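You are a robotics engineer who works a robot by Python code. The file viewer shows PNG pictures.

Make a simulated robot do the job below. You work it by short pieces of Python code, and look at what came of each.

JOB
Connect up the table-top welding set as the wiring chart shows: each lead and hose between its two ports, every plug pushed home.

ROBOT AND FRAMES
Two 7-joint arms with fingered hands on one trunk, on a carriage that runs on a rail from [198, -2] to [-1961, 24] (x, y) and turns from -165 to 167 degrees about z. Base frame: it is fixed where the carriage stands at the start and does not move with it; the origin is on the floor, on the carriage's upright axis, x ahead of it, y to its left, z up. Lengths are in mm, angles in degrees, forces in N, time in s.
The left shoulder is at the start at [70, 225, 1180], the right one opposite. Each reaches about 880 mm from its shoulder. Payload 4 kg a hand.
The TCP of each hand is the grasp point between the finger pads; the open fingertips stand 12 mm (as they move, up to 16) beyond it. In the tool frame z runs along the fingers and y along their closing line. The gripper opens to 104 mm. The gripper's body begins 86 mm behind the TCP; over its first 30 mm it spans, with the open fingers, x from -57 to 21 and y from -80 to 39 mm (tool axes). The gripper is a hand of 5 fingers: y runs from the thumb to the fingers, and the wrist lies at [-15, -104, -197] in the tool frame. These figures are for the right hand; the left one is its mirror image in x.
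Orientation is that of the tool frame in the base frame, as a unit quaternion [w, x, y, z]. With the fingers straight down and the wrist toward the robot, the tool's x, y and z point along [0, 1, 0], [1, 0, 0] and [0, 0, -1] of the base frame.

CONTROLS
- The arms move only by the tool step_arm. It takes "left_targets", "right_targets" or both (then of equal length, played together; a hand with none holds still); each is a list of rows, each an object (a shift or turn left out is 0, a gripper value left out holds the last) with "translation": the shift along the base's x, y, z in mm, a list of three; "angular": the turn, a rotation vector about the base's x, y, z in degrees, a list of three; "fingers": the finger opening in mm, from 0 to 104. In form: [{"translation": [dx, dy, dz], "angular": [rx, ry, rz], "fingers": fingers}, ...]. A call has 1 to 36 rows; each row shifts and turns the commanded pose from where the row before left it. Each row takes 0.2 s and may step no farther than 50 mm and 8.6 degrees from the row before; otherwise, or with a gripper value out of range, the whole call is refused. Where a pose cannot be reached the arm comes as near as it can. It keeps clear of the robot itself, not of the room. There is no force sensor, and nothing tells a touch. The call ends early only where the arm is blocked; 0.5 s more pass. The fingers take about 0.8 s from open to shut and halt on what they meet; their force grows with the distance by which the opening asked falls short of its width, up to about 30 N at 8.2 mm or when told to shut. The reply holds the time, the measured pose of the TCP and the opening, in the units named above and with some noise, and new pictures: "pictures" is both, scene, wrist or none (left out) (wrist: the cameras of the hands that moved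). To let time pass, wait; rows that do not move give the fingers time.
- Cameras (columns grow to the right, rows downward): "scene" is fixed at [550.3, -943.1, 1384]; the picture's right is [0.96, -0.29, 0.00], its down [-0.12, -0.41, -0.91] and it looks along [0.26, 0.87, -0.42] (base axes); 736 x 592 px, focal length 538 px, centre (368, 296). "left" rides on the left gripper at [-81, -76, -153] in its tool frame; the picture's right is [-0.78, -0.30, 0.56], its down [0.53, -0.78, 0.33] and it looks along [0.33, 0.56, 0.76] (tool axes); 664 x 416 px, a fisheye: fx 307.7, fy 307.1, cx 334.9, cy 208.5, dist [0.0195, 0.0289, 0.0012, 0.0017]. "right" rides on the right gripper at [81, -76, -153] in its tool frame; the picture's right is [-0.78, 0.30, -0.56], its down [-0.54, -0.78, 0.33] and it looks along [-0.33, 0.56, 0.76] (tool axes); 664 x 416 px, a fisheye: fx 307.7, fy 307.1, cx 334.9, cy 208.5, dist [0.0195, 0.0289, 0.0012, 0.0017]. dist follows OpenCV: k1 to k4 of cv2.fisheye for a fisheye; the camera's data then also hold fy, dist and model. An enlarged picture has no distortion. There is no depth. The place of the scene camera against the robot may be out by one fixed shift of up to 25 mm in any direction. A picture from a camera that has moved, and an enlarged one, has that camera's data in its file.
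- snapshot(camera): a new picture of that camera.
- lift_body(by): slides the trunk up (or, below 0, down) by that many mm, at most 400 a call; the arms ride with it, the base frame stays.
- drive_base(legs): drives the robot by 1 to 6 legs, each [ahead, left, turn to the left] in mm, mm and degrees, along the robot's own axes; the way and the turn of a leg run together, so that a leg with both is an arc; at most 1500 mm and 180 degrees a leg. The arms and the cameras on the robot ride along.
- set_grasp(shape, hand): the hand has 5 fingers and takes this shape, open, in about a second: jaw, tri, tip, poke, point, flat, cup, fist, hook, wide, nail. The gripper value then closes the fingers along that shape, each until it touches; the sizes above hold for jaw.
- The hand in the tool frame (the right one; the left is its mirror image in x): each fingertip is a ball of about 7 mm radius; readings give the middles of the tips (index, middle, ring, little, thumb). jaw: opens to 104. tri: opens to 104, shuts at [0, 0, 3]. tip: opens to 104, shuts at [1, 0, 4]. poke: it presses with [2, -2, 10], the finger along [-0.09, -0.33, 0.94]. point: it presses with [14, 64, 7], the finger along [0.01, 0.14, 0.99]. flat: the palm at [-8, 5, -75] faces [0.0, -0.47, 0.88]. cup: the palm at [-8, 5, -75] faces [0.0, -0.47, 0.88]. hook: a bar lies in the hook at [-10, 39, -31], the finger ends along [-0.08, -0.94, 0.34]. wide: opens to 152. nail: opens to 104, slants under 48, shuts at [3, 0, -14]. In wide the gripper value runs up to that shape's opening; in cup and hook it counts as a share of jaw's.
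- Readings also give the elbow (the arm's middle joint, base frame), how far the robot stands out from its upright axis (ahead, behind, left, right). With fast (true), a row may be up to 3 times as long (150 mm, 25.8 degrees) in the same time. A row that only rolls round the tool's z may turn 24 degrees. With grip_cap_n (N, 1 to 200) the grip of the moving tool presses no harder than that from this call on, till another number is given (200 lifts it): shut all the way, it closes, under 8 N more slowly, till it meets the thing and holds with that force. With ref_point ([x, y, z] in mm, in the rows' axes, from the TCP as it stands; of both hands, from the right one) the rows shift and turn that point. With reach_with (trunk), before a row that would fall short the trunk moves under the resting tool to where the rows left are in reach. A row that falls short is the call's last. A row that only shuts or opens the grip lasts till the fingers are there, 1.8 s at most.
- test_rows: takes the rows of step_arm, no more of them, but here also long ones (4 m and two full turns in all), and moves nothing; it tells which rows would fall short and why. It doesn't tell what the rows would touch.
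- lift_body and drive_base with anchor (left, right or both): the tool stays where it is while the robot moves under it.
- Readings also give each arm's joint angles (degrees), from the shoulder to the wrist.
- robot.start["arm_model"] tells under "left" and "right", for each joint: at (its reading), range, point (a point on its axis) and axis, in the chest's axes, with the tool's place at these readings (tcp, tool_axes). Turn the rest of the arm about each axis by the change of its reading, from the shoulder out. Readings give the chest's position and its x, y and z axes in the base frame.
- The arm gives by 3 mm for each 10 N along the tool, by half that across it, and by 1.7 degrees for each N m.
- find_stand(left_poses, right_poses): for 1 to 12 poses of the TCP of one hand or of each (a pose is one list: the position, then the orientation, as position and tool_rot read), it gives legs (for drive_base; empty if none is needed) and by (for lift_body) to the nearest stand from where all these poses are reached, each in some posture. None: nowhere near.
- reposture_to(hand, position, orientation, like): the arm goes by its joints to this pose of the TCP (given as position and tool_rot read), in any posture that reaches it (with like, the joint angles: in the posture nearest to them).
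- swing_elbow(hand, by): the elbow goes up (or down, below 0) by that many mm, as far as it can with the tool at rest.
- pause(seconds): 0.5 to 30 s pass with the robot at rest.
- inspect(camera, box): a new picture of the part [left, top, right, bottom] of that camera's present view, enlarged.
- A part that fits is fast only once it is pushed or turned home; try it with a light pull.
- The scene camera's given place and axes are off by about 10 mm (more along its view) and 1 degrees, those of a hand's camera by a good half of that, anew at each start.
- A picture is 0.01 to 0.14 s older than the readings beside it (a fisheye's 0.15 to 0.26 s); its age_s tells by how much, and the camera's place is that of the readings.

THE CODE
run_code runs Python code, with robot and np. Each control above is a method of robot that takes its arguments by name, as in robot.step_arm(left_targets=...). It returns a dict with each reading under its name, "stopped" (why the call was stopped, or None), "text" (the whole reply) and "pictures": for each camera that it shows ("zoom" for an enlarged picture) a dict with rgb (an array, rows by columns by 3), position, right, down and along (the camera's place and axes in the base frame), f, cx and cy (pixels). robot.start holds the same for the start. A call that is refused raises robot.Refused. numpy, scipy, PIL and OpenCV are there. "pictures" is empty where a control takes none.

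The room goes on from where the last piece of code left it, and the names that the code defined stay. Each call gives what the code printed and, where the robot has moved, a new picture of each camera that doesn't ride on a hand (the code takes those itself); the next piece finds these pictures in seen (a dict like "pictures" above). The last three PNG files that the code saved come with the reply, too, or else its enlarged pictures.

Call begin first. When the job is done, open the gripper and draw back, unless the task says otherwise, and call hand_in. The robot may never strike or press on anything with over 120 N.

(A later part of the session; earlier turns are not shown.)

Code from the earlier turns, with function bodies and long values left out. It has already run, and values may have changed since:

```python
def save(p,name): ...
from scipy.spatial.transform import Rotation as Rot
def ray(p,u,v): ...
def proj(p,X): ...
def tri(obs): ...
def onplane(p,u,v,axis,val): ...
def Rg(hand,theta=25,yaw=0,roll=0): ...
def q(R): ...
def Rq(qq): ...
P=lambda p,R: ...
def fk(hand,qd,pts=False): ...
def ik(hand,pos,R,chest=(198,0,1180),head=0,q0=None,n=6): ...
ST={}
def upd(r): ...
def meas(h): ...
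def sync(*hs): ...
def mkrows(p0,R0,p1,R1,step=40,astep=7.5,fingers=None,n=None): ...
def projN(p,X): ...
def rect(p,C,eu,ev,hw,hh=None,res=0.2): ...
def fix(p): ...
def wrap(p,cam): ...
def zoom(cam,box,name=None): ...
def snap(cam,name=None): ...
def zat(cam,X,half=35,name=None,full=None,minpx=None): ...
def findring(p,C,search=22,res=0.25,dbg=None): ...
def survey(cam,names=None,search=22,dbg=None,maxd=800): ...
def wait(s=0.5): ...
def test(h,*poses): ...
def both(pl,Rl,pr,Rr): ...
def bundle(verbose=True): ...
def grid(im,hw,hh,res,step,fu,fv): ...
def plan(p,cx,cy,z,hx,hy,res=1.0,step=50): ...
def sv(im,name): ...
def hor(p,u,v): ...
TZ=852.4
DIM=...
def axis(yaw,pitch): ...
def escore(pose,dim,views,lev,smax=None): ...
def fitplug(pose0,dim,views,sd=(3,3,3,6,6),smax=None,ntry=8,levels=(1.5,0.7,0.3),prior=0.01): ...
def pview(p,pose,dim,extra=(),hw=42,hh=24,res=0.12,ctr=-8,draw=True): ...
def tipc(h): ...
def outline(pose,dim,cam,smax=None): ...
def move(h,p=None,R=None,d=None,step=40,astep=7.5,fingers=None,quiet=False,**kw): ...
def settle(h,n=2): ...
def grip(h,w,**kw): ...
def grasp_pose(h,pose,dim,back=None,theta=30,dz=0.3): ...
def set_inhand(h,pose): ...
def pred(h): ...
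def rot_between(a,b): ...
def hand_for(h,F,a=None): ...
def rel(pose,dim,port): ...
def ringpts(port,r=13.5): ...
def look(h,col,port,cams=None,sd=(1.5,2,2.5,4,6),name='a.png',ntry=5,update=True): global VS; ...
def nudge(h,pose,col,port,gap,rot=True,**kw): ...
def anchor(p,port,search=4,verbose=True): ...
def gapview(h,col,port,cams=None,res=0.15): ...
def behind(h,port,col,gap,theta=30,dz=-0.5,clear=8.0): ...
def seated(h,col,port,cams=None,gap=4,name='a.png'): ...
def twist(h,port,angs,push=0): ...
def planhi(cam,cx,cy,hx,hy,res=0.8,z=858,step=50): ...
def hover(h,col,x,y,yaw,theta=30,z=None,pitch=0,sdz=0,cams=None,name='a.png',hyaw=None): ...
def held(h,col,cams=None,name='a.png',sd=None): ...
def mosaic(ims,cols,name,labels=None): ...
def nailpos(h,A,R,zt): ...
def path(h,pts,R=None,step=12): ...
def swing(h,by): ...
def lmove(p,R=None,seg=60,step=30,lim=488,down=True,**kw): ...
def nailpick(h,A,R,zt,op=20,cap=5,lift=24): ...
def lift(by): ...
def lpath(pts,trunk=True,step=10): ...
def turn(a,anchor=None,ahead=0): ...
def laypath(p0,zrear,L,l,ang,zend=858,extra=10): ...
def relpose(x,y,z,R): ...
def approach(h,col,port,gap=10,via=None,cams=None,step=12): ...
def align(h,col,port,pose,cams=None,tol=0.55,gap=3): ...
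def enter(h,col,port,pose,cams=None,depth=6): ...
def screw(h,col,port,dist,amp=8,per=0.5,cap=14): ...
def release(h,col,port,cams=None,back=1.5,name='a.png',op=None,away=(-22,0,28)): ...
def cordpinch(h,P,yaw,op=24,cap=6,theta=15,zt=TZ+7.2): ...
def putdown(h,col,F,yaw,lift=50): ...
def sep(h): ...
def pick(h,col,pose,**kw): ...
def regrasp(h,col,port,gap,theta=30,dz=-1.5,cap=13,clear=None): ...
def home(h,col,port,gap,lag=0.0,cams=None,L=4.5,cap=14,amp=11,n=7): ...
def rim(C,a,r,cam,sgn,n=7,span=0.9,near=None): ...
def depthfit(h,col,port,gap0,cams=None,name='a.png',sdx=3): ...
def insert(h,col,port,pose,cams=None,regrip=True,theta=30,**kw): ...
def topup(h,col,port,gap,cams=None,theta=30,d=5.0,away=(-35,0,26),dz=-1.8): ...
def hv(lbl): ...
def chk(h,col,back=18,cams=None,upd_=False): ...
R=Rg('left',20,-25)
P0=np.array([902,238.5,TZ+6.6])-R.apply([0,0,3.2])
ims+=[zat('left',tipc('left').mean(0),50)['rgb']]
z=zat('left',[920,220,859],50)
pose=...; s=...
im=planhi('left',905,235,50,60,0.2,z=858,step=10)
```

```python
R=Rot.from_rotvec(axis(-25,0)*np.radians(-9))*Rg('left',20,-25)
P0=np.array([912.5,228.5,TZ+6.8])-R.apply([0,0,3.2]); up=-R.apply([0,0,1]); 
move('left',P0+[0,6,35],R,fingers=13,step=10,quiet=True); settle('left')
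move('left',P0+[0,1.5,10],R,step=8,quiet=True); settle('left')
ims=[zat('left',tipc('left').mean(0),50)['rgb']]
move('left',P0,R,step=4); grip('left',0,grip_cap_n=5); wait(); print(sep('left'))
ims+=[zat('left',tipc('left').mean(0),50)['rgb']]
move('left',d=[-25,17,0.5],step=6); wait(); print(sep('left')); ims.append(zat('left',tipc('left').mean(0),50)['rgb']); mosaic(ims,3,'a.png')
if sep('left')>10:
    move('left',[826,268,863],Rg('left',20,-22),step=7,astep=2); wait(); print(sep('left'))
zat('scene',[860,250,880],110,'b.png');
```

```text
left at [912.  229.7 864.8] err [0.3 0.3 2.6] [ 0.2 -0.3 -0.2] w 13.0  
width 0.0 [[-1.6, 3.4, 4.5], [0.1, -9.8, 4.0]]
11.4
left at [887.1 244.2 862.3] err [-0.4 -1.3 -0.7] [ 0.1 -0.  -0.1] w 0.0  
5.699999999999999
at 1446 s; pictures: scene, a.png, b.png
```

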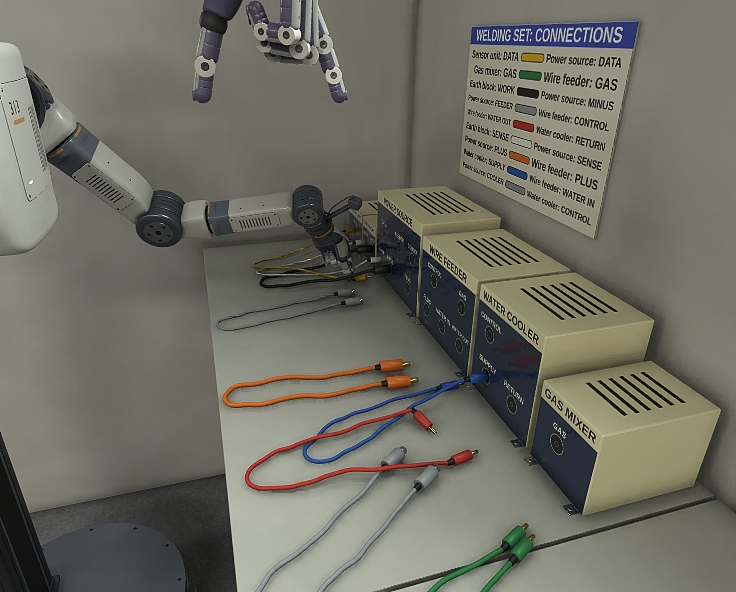

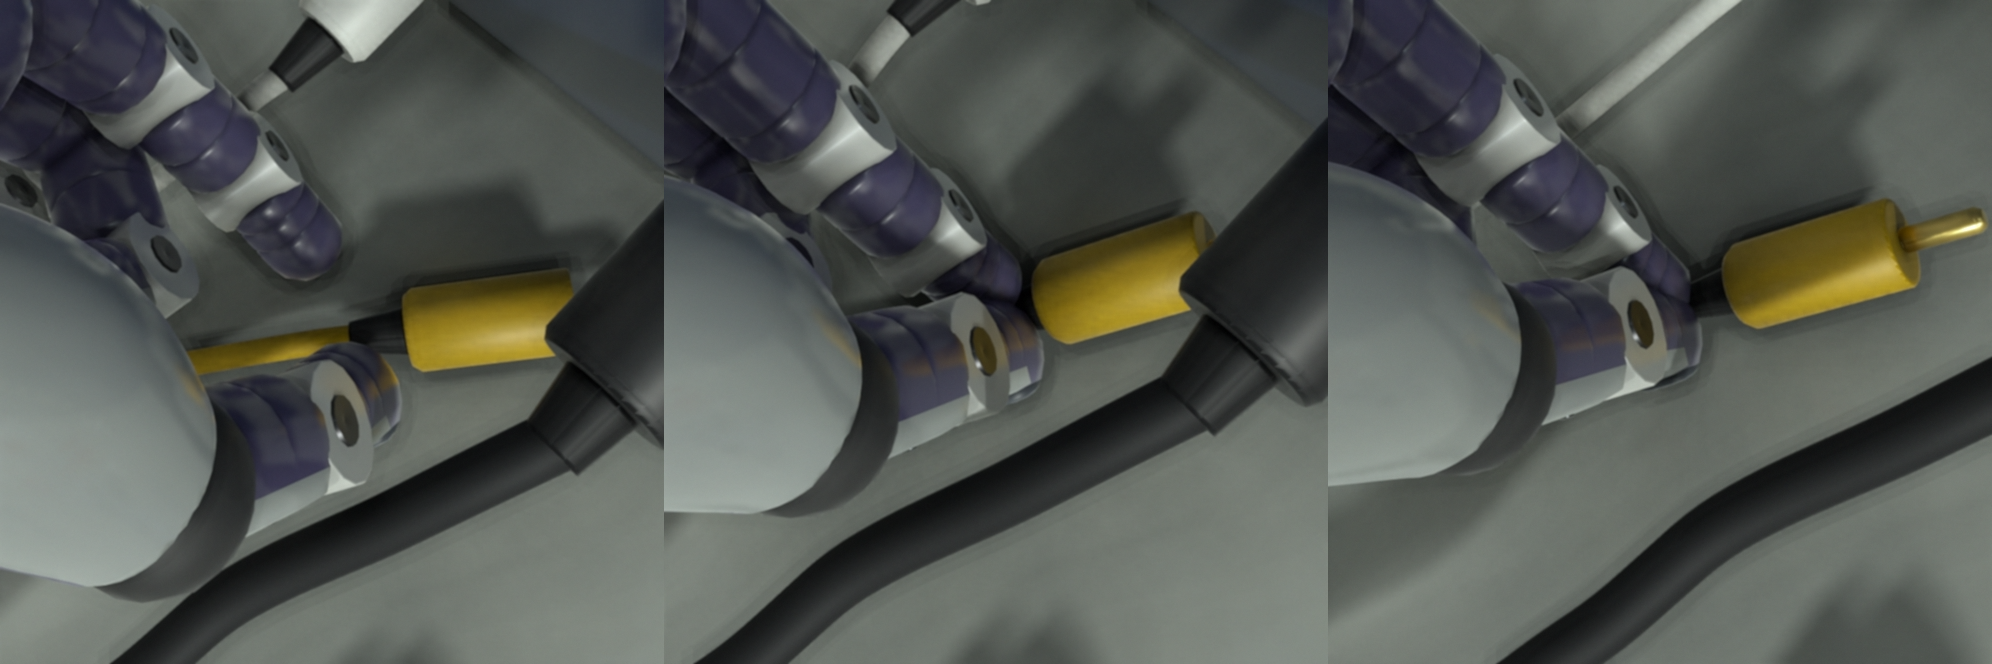

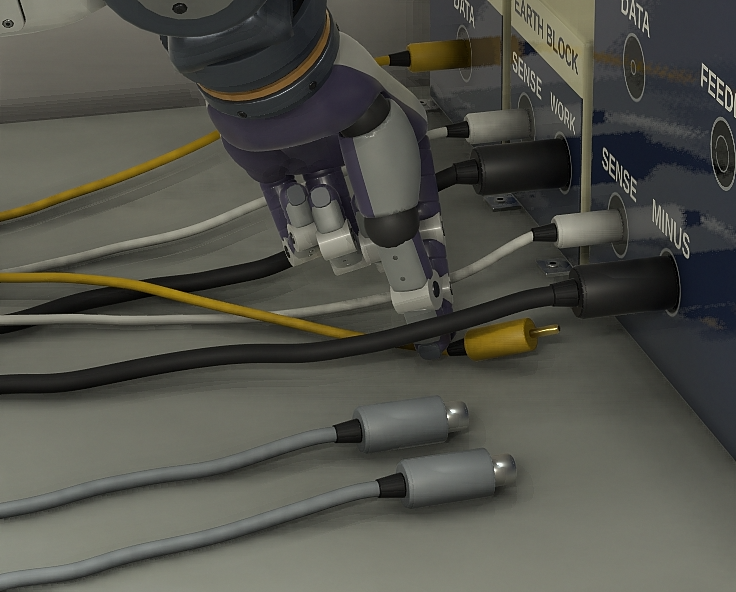

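```python
move('left',[826,268,862.3],step=6); wait(); ims=[zat('left',tipc('left').mean(0),60)['rgb']]
grip('left',14); move('left',d=[0,0,40],step=12,quiet=True); wait()
im=planhi('left',830,255,90,80,0.25,z=857,step=10); sv(im,'b.png'); zat('scene',[800,300,870],140,'a.png');
```

```text
left at [825.7 268.1 862.9] err [-0.3  0.1  0.6] [ 0.1 -0.   0.1] w 0.0  
width 22.0 [[0.3, 19.1, 3.0], [0.5, -15.0, 2.8]]
at 1457 s; pictures: scene, b.png, a.png
```

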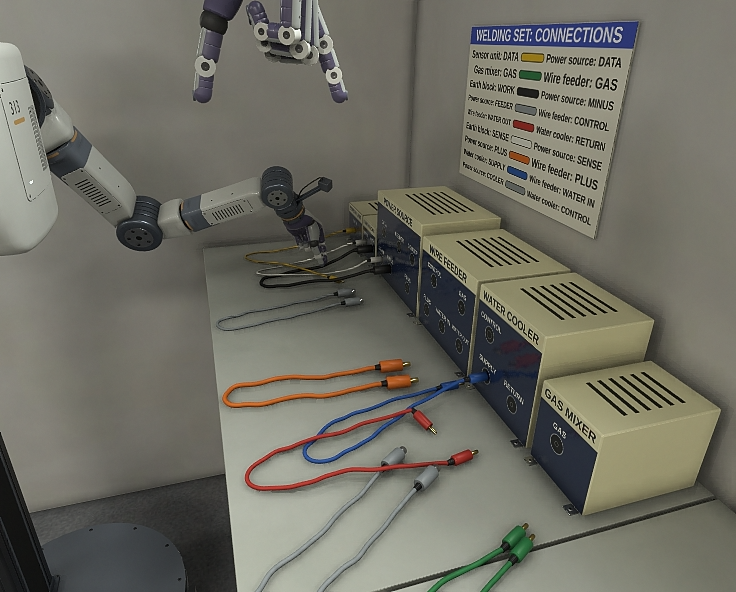

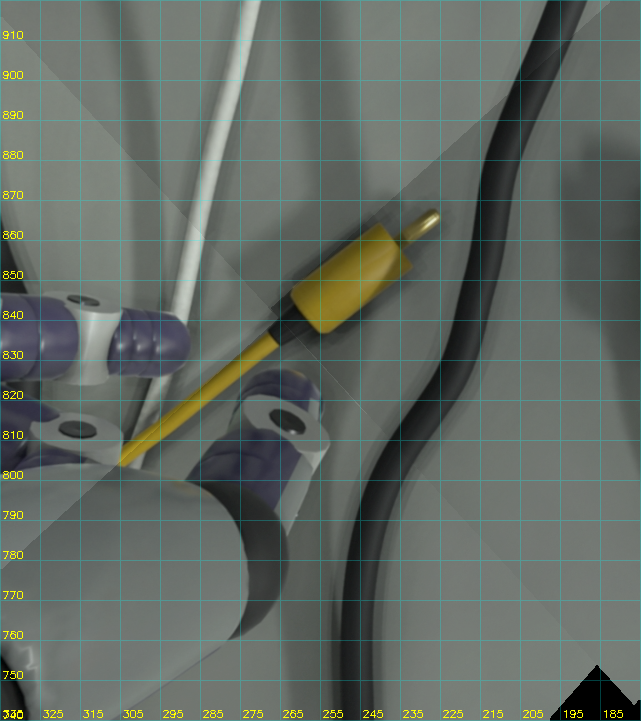

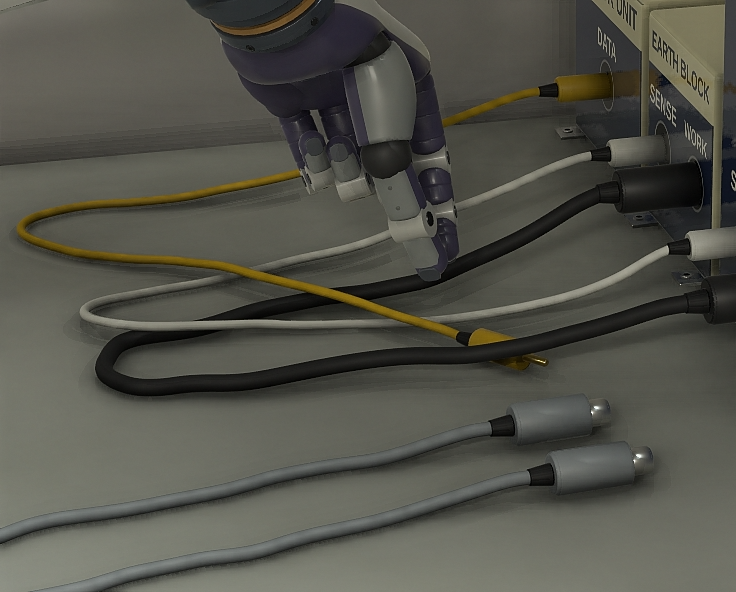

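```python
print(test('left',([830,270,920],Rg('left',32,-53)),([846,251,862],Rg('left',32,-53)),([775,246,875],Rg('left',32,-40)),([930,240,975],Rg('left',32,-1))))
pose=hover('left','yellow',858,236,-53,theta=32,sdz=1.5,cams=['left','scene'])
print(ST['left_elbow'],ST['left_joint angles'])
```

```text
every row is in reach
yellow [857.4 234.8 859.9 -53.    1.1] score 1.24
[375.7, 392.8, 1019.6] [18.6, 30.9, -17.0, 96.5, 18.0, -60.2, 69.0]
at 1463 s; pictures: scene, a.png
```

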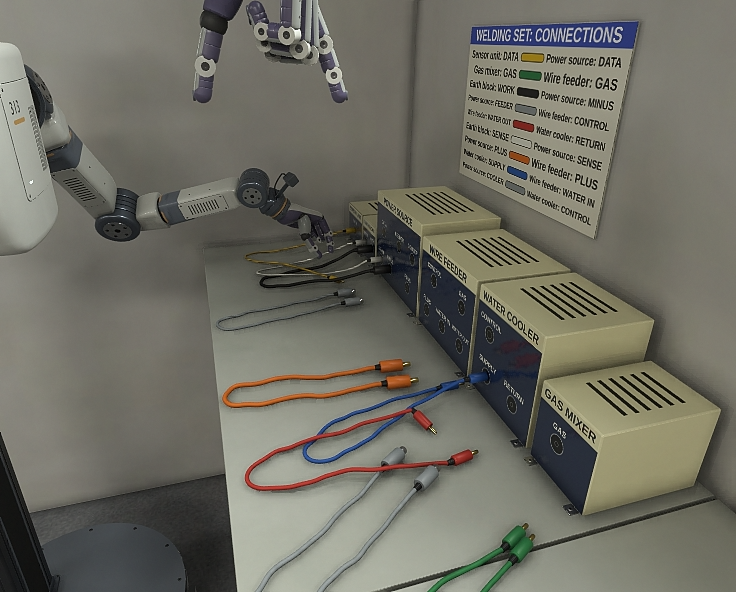

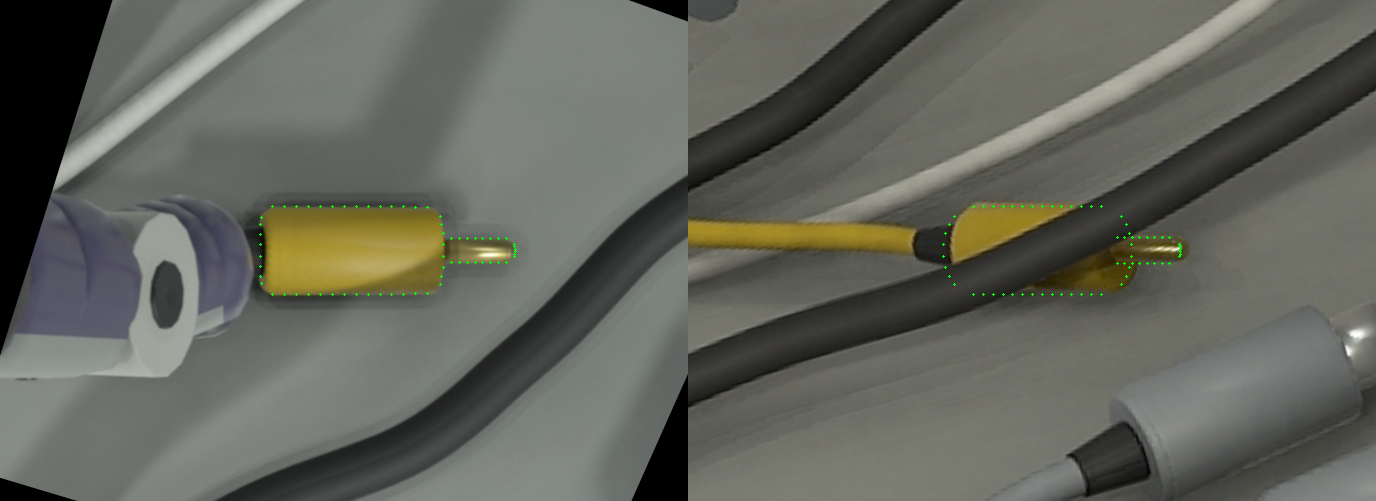

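```python
pose[2]=TZ+7; pose[4]=0
ok=pick('left','yellow',pose,back=17.5,opening=20,theta=32,cap=5,lift=16)
if ok:
    a=axis(-42,0); F=np.array([772,246,TZ+19.5])+a*17.5
    p,R=hand_for('left',F,a); move('left',p+[0,0,3],R,step=7,astep=2); settle('left')
    ims=chk('left','yellow',back=17.5); mosaic(ims,2,'a.png')
    im=planhi('left',775,246,45,45,0.15,z=856.4,step=10); sv(im,'b.png'); print(pred('left'),tipc('left'))
```

```text
at grasp, err [-0.7 -0.5  1.5]
width 19.7 [[0.4, 16.8, 3.6], [-0.2, -16.5, 3.0]]
width 4.6 [[-0.8, 10.7, 5.2], [-1.2, -14.0, 4.6]]
lifted; width 9.5
tip separation 25.2 True
left at [771.5 244.2 878.4] err [ 0.9 -1.4  0.7] [ 0.2 -0.  -0.4] w 8.8  
fit [786.  229.6 875.2 -43.5  -0.1] G-tips [ 1.4  0.2 -0.8] sep 24.5 1.28
[785.8 232.5 875.5 -42.4  -0.1] [[781.1 249.6 876. ]
 [762.6 233.3 876.2]]
at 1485 s; pictures: scene, a.png, b.png
```

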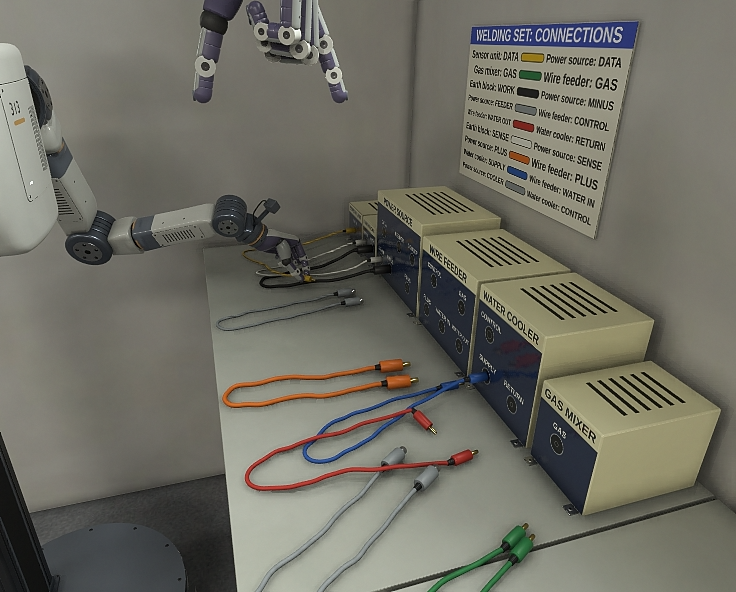

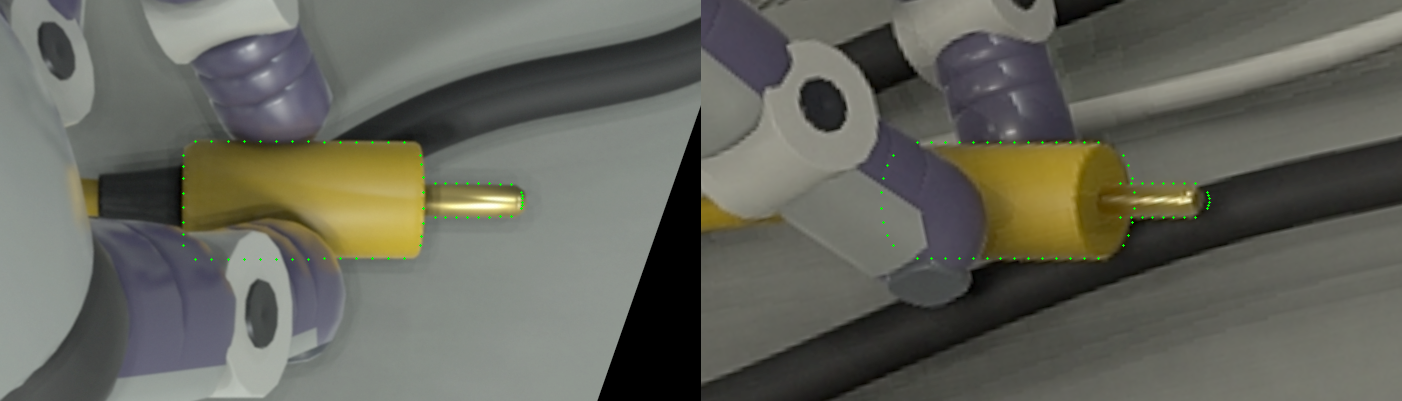

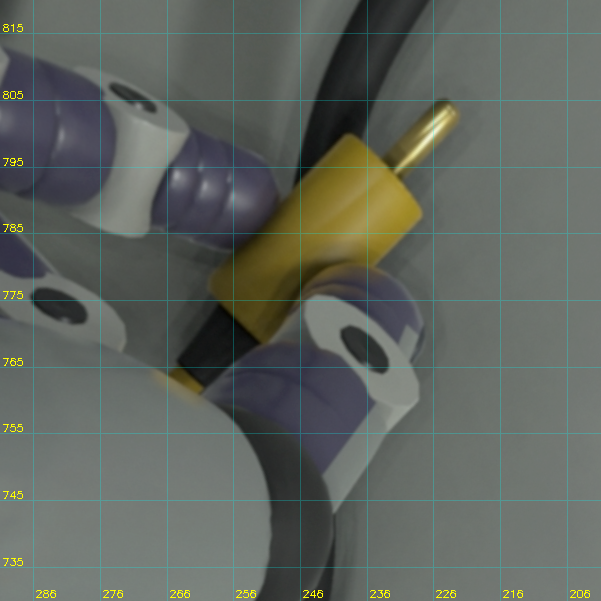

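```python
p0,R0=settle('left',3)
move('left',p0+[0,3,-7.5],step=3,quiet=True); settle('left',2); print(meas('left')[0]-p0)
ims=chk('left','yellow',back=17.5)
grip('left',0,grip_cap_n=1.5); wait()
move('left',p0+[0,3,-11.5],step=1.5,quiet=True); settle('left',2); print(meas('left')[0]-p0)
ims+=chk('left','yellow',back=17.5)
grip('left',0,grip_cap_n=7); wait()
move('left',p0+[0,3,0],step=3,quiet=True); settle('left',2); print(meas('left')[0]-p0)
ims+=chk('left','yellow',back=17.5); mosaic(ims,2,'a.png')
```

```text
[-0.2  3.8 -8. ]
fit [784.1 232.1 868.4 -43.9   0.4] G-tips [-0.7 -0.4  0.2] sep 24.8 1.28
width 8.8 [[-1.5, 10.7, 3.8], [-0.7, -14.1, 3.0]]
[-1.1  2.5 -9.5]
fit [784.3 232.7 866.3 -44.1  -0.2] G-tips [ 0.4  1.4 -0.1] sep 25.2 1.26
width 7.4 [[-0.7, 9.9, 3.5], [-1.9, -13.2, 3.2]]
[-0.4  2.7 -2.6]
fit [785.8 232.4 873.6 -40.6  -0.2] G-tips [-0.5 -0.5 -0.1] sep 23.8 1.07
at 1506 s; pictures: scene, a.png
```

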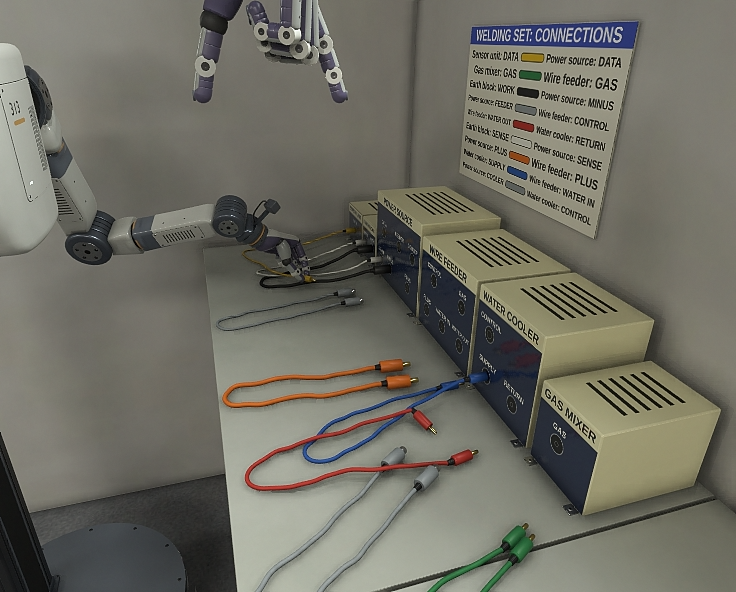

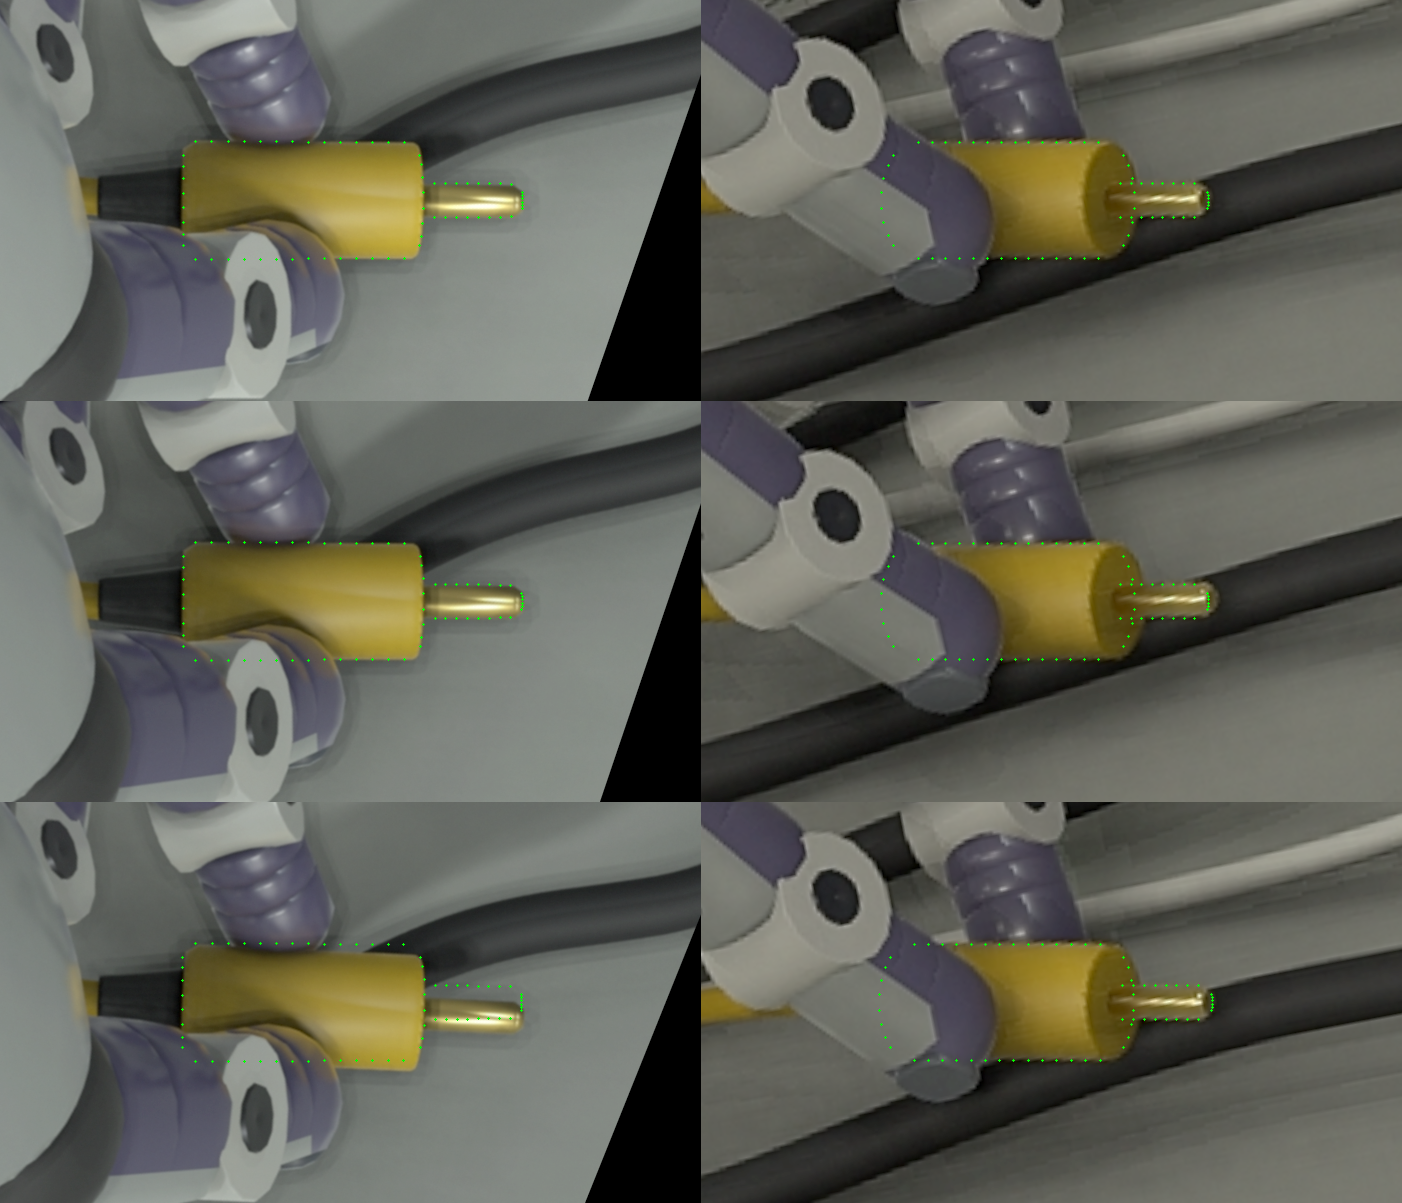

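```python
def side(h,col,back=17.5):
    wait(); p0=pred(h); v=zat('scene',p0[:3]-axis(p0[3],0)*12,30); return pview(v,p0,DIM[col],hw=30,hh=20,res=0.08,ctr=-14,draw=False)
move('left',p0+[0,3,-9],step=3,quiet=True); settle('left',2); print(meas('left')[0]-p0); ims=[side('left','yellow')]
grip('left',0,grip_cap_n=1); wait()
move('left',p0+[0,3,-13],step=1.5,quiet=True); settle('left',2); print(meas('left')[0]-p0,tipc('left')); ims+=[side('left','yellow')]
move('left',p0+[0,3,-14.5],step=1.5,quiet=True); settle('left',2); print(meas('left')[0]-p0,tipc('left')); ims+=[side('left','yellow')]
ims+=[zat('left',tipc('left').mean(0),30)['rgb']]
mosaic(ims,2,'a.png')
```

```text
[-0.1  4.9 -8.6]
width 7.2 [[-0.9, 9.7, 4.1], [0.2, -13.6, 3.1]]
[  0.    2.  -13.6] [[781.2 251.9 861.4]
 [763.5 234.9 862.2]]
[  1.    3.2 -15.6] [[781.5 252.8 860.1]
 [764.6 235.  861. ]]
at 1521 s; pictures: scene, a.png
```

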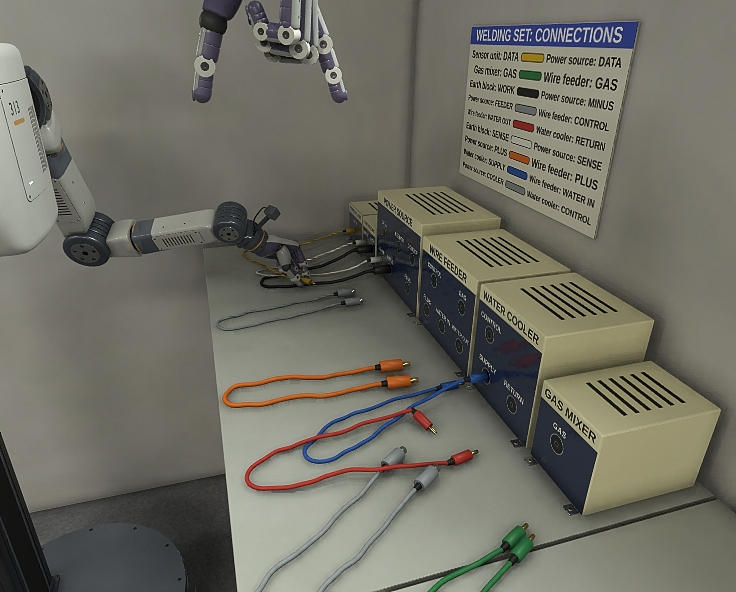

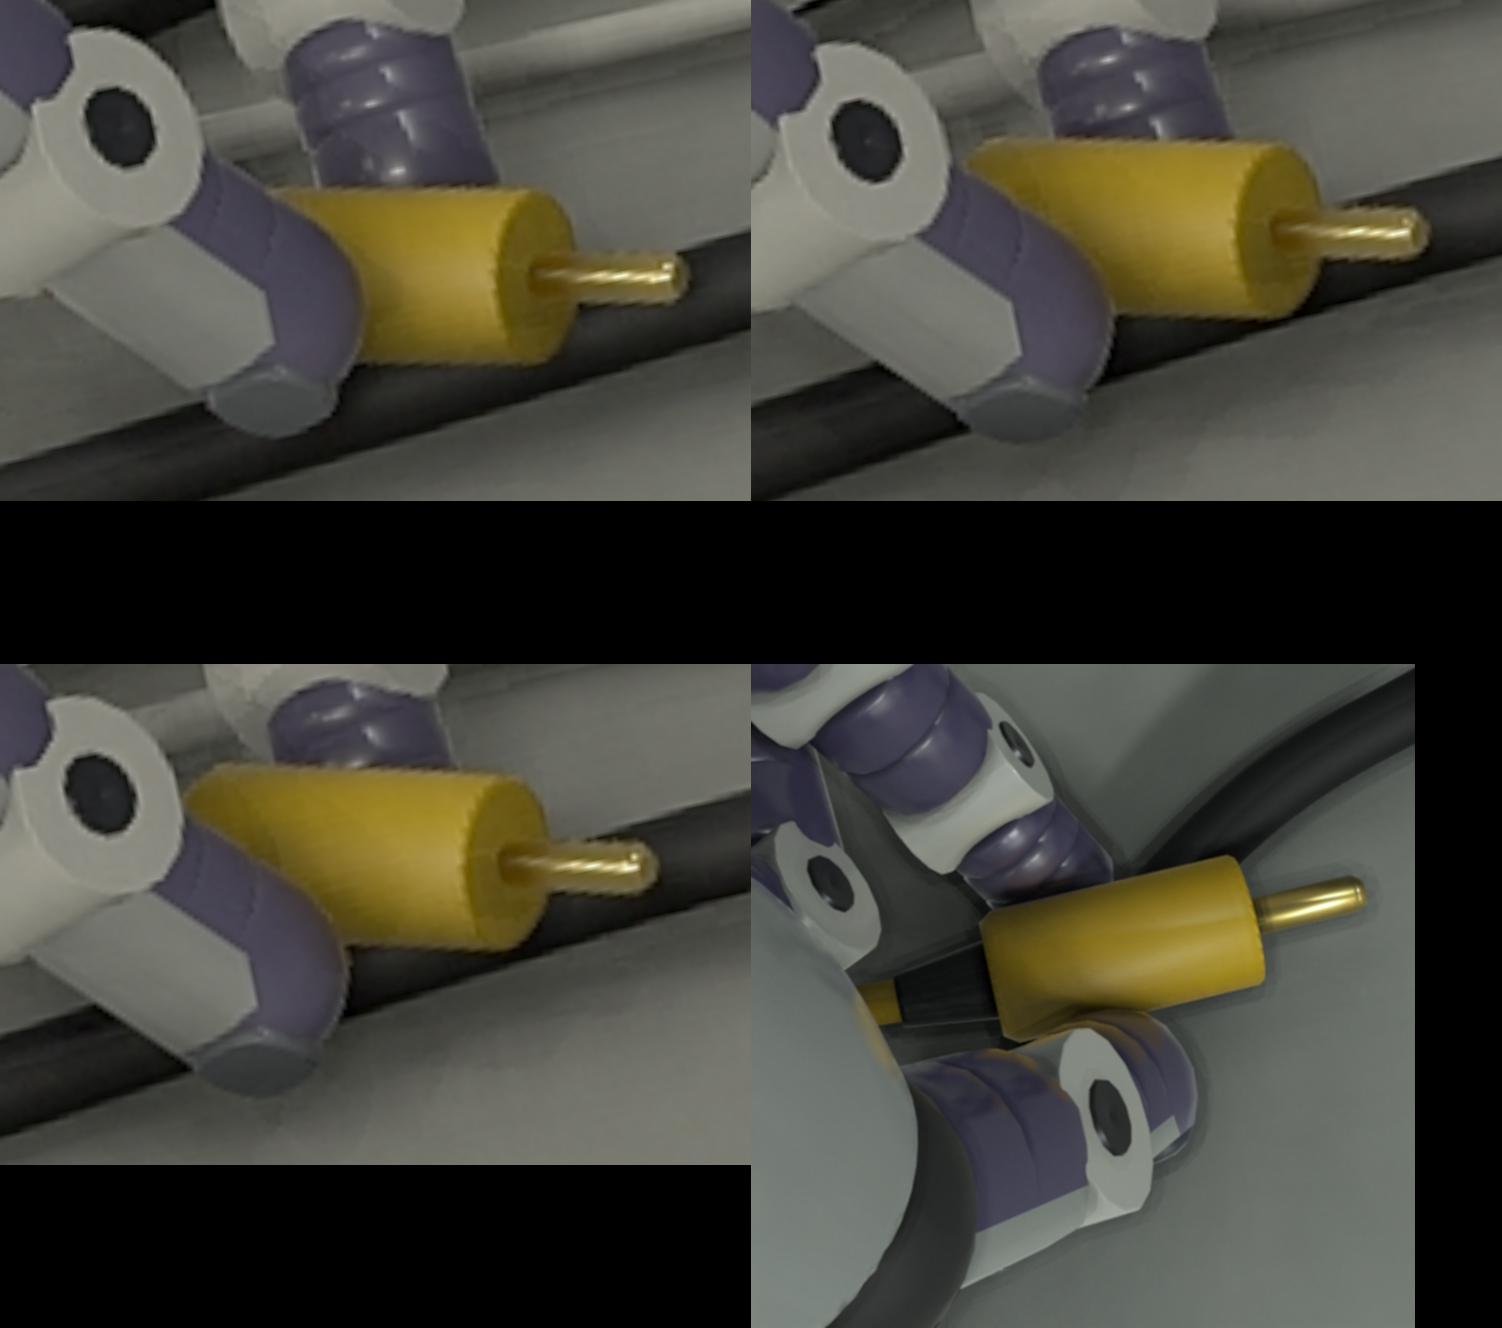

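```python
upd(robot.step_arm(left_targets=[{'fingers':16.},{'translation':[0,0,2.2]},{}],pictures='none',grip_cap_n=7))
ims=[side('left','yellow')]
grip('left',0,grip_cap_n=7); ims+=[side('left','yellow')]
move('left',d=[0,0,14],step=4,quiet=True); settle('left'); ims+=[side('left','yellow')]
ims+=[zat('left',tipc('left').mean(0),30)['rgb']]; print(sep('left'))
mosaic(ims,2,'a.png')
```

```text
width 4.7 [[-1.1, 8.5, 5.1], [0.2, -13.3, 3.2]]
13.7
at 1532 s; pictures: scene, a.png
```

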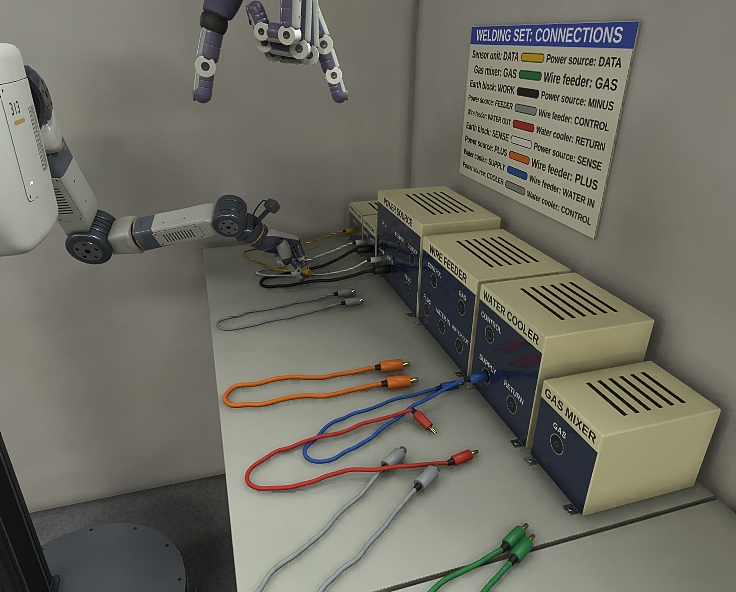

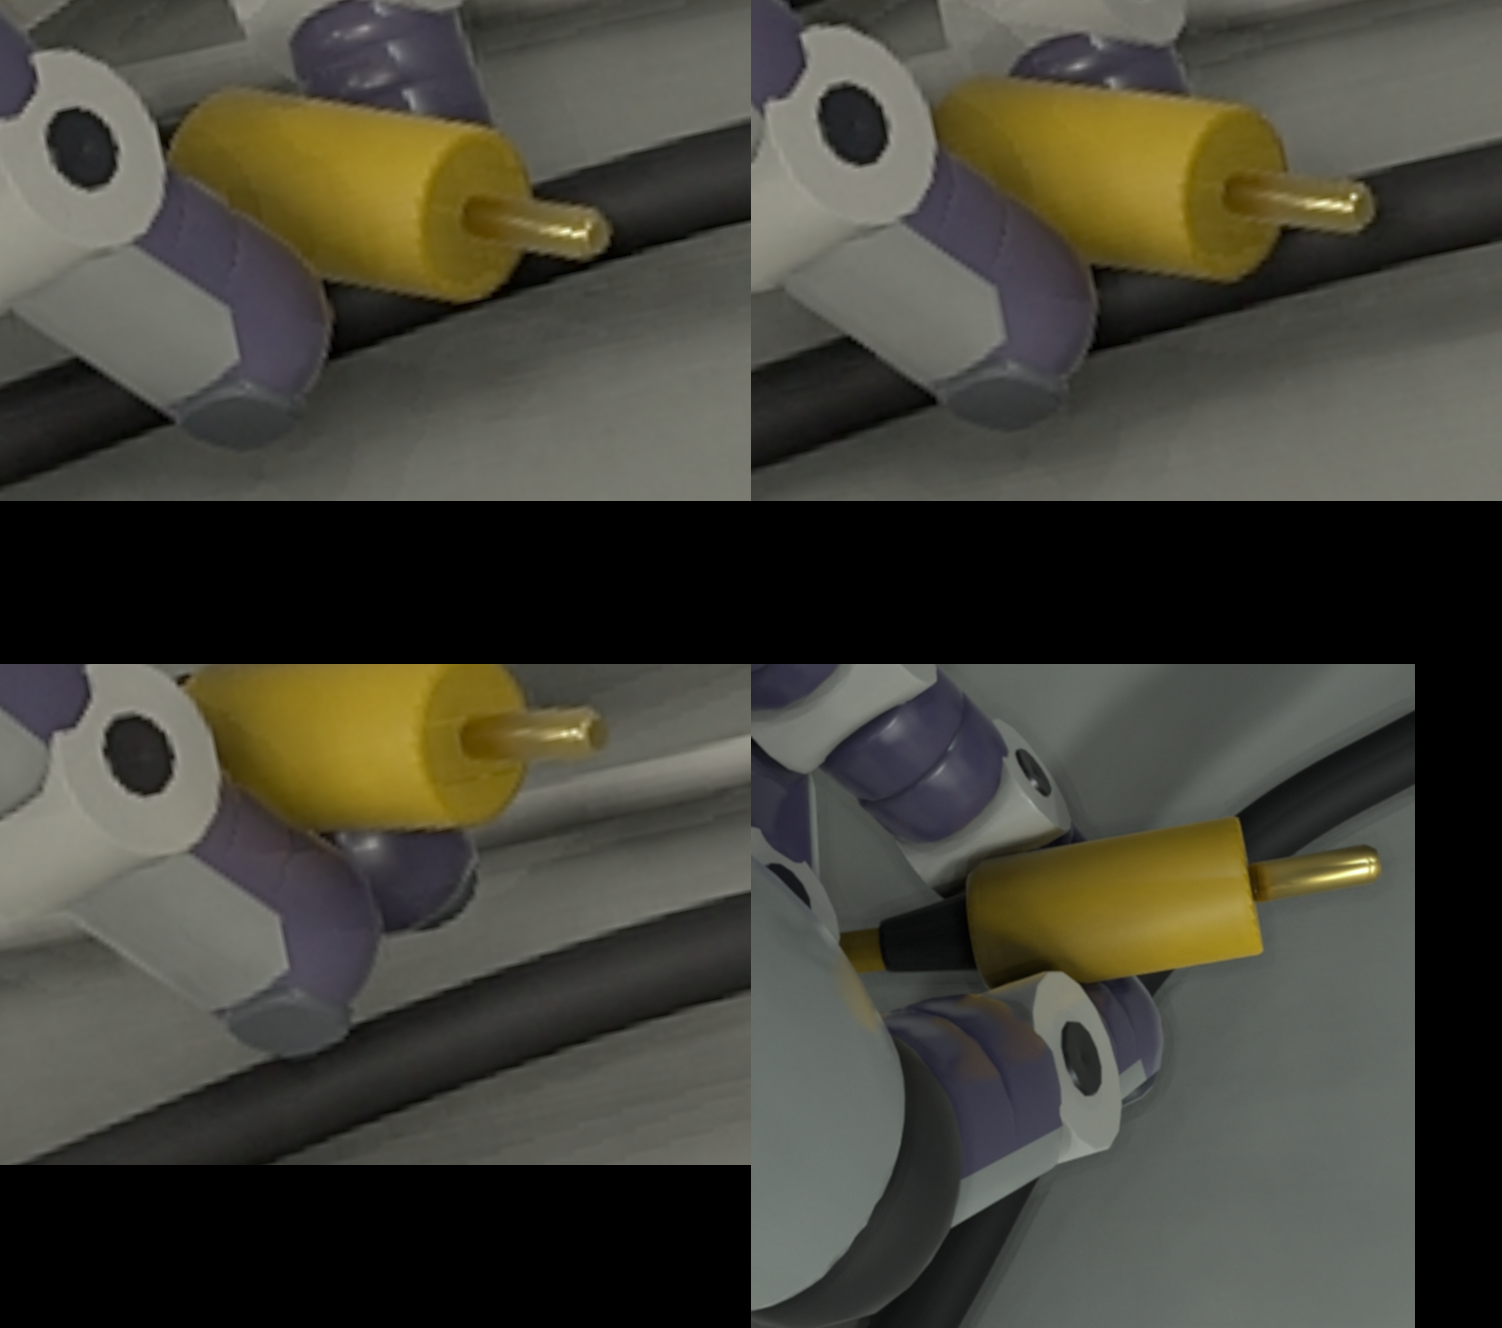

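```python
p0_=pred('left'); p0_[2]+=16; p0_[:2]+=axis(p0_[3],0)[:2]*0
ims=[]
for k in range(2):
    wait(2); vs=[zat(c,p0_[:3]-axis(p0_[3],0)*12,40) for c in('left','scene')]
    ps,s=fitplug(p0_,DIM['yellow'],vs,sd=(4,4,4,8,12),ntry=10,levels=(2.5,1.2,0.6,0.3)); print(ps,s,sep('left'),tipc('left').mean(0)); ims+=[pview(v,ps,DIM['yellow'],hh=32) for v in vs]
mosaic(ims,2,'a.png')
```

```text
[782.4 229.5 893.6 -54.1   7.1] 1.2519621550541393 13.7 [771.5 243.9 875.2]
[782.4 229.5 893.6 -54.    7.2] 1.2566088373064381 13.7 [771.5 243.9 875.2]
at 1541 s; pictures: scene, a.png
```

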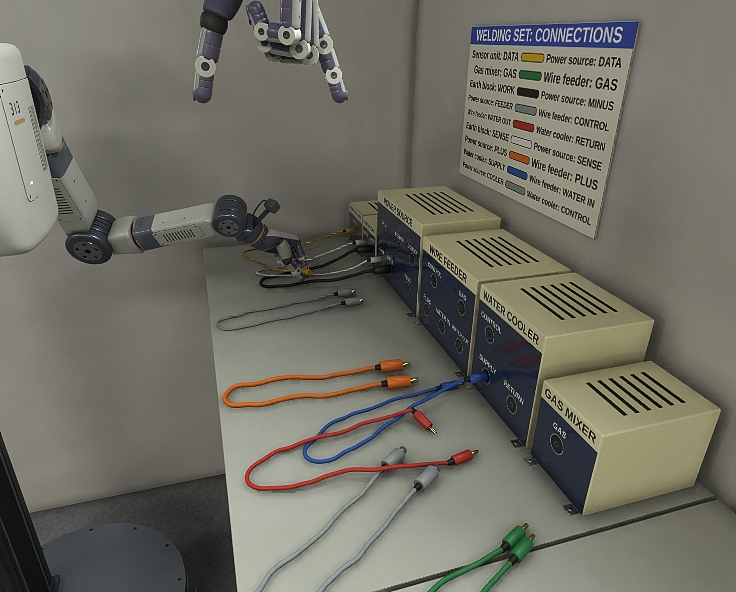

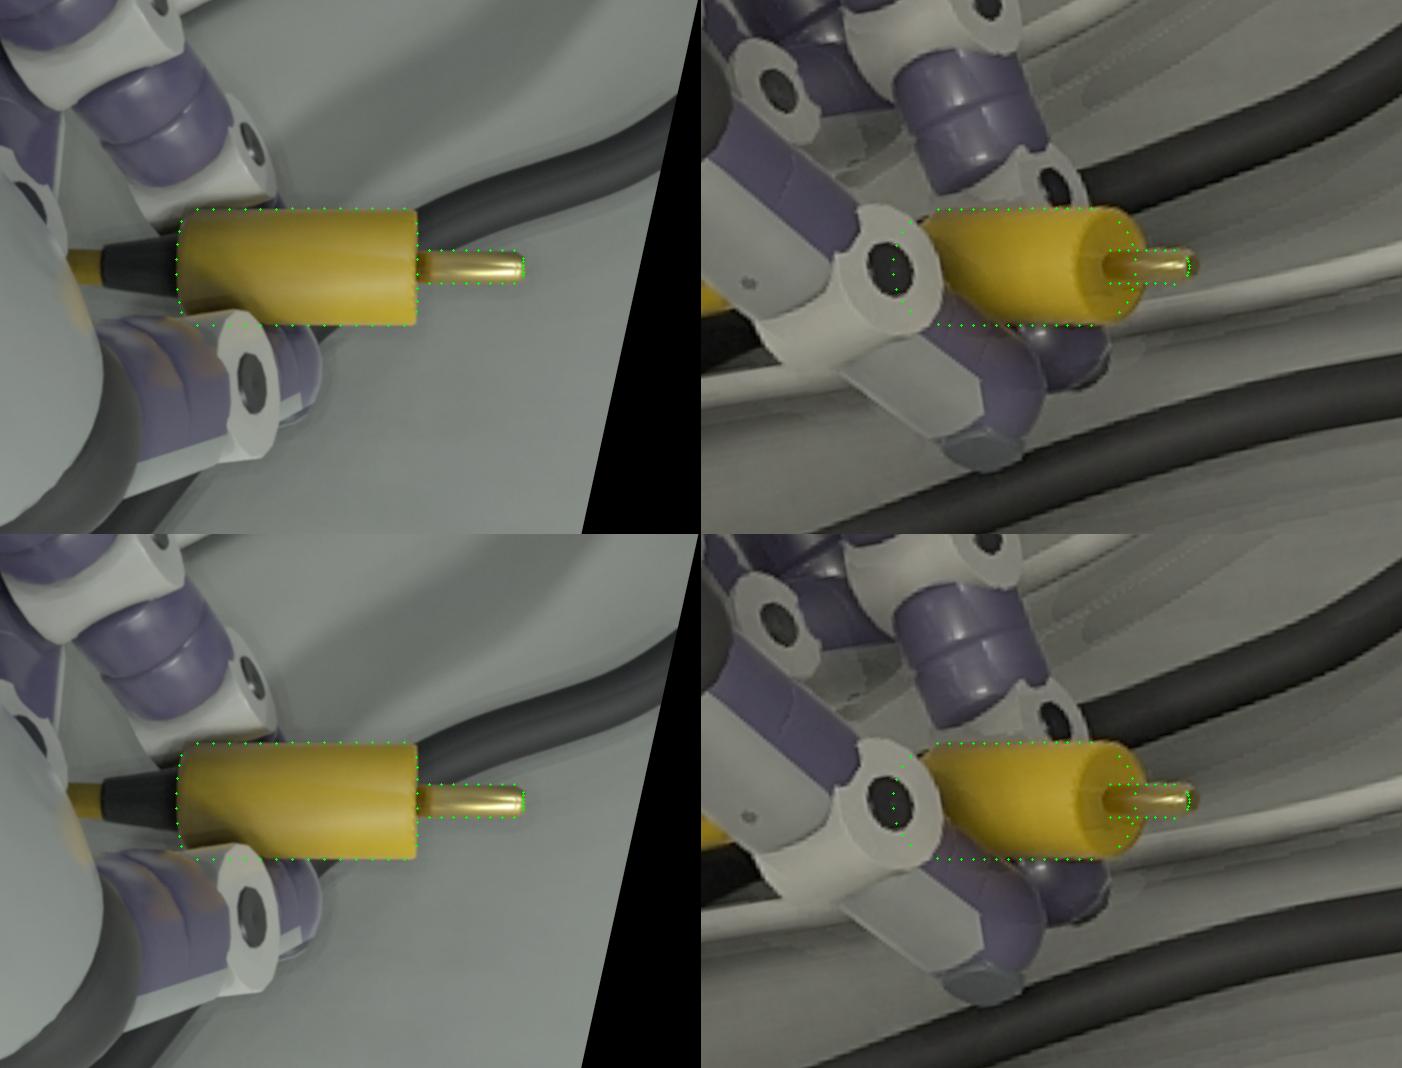

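```python
set_inhand('left',ps)
def chk2(h,col,sd=(3,3,3,7,12),cams=None,upd_=True):
    wait(); p0=pred(h); vs=[zat(c,p0[:3]-axis(p0[3],0)*12,42) for c in(cams or(h,'scene'))]
    ps,s=fitplug(p0,DIM[col],vs,sd=sd,ntry=8,levels=(2.0,1.0,0.5,0.3)); print('fit',ps,'moved in hand',ps-p0,'sep %.1f'%sep(h),round(s,2))
    if upd_: set_inhand(h,ps)
    return [pview(v,ps,DIM[col],hh=30) for v in vs]
p,R=hand_for('left',[835,250,925],axis(-28,4)); move('left',p,R,step=8,astep=2); ims=chk2('left','yellow')
p,R=hand_for('left',[895,240,968],axis(-1,0)); move('left',p,R,step=8,astep=2); ims+=chk2('left','yellow')
mosaic(ims,2,'a.png'); print(ST['left_joint angles'],R.as_matrix())
```

```text
left at [817.  261.9 909.2] err [ 0.2  0.1 -0.7] [0.  0.1 0.4] w 2.1  
fit [833.9 249.3 926.3 -27.6   4.7] moved in hand [-1.3 -0.7  2.2  0.   0.8] sep 13.6 1.25
left at [871.7 243.9 953.8] err [-1.2  0.5  1.3] [-0.   0.  -0.2] w 2.1  
fit [894.5 240.  970.    0.2  -3.2] moved in hand [ 0.4 -0.4  0.5  1.3 -3.2] sep 13.6 1.14
[42.4, 2.2, -23.3, 68.0, -28.6, -104.5, 116.9] [[-0.9 -0.2  0.4]
 [-0.2  1.   0.1]
 [-0.4  0.  -0.9]]
at 1554 s; pictures: scene, a.png
```

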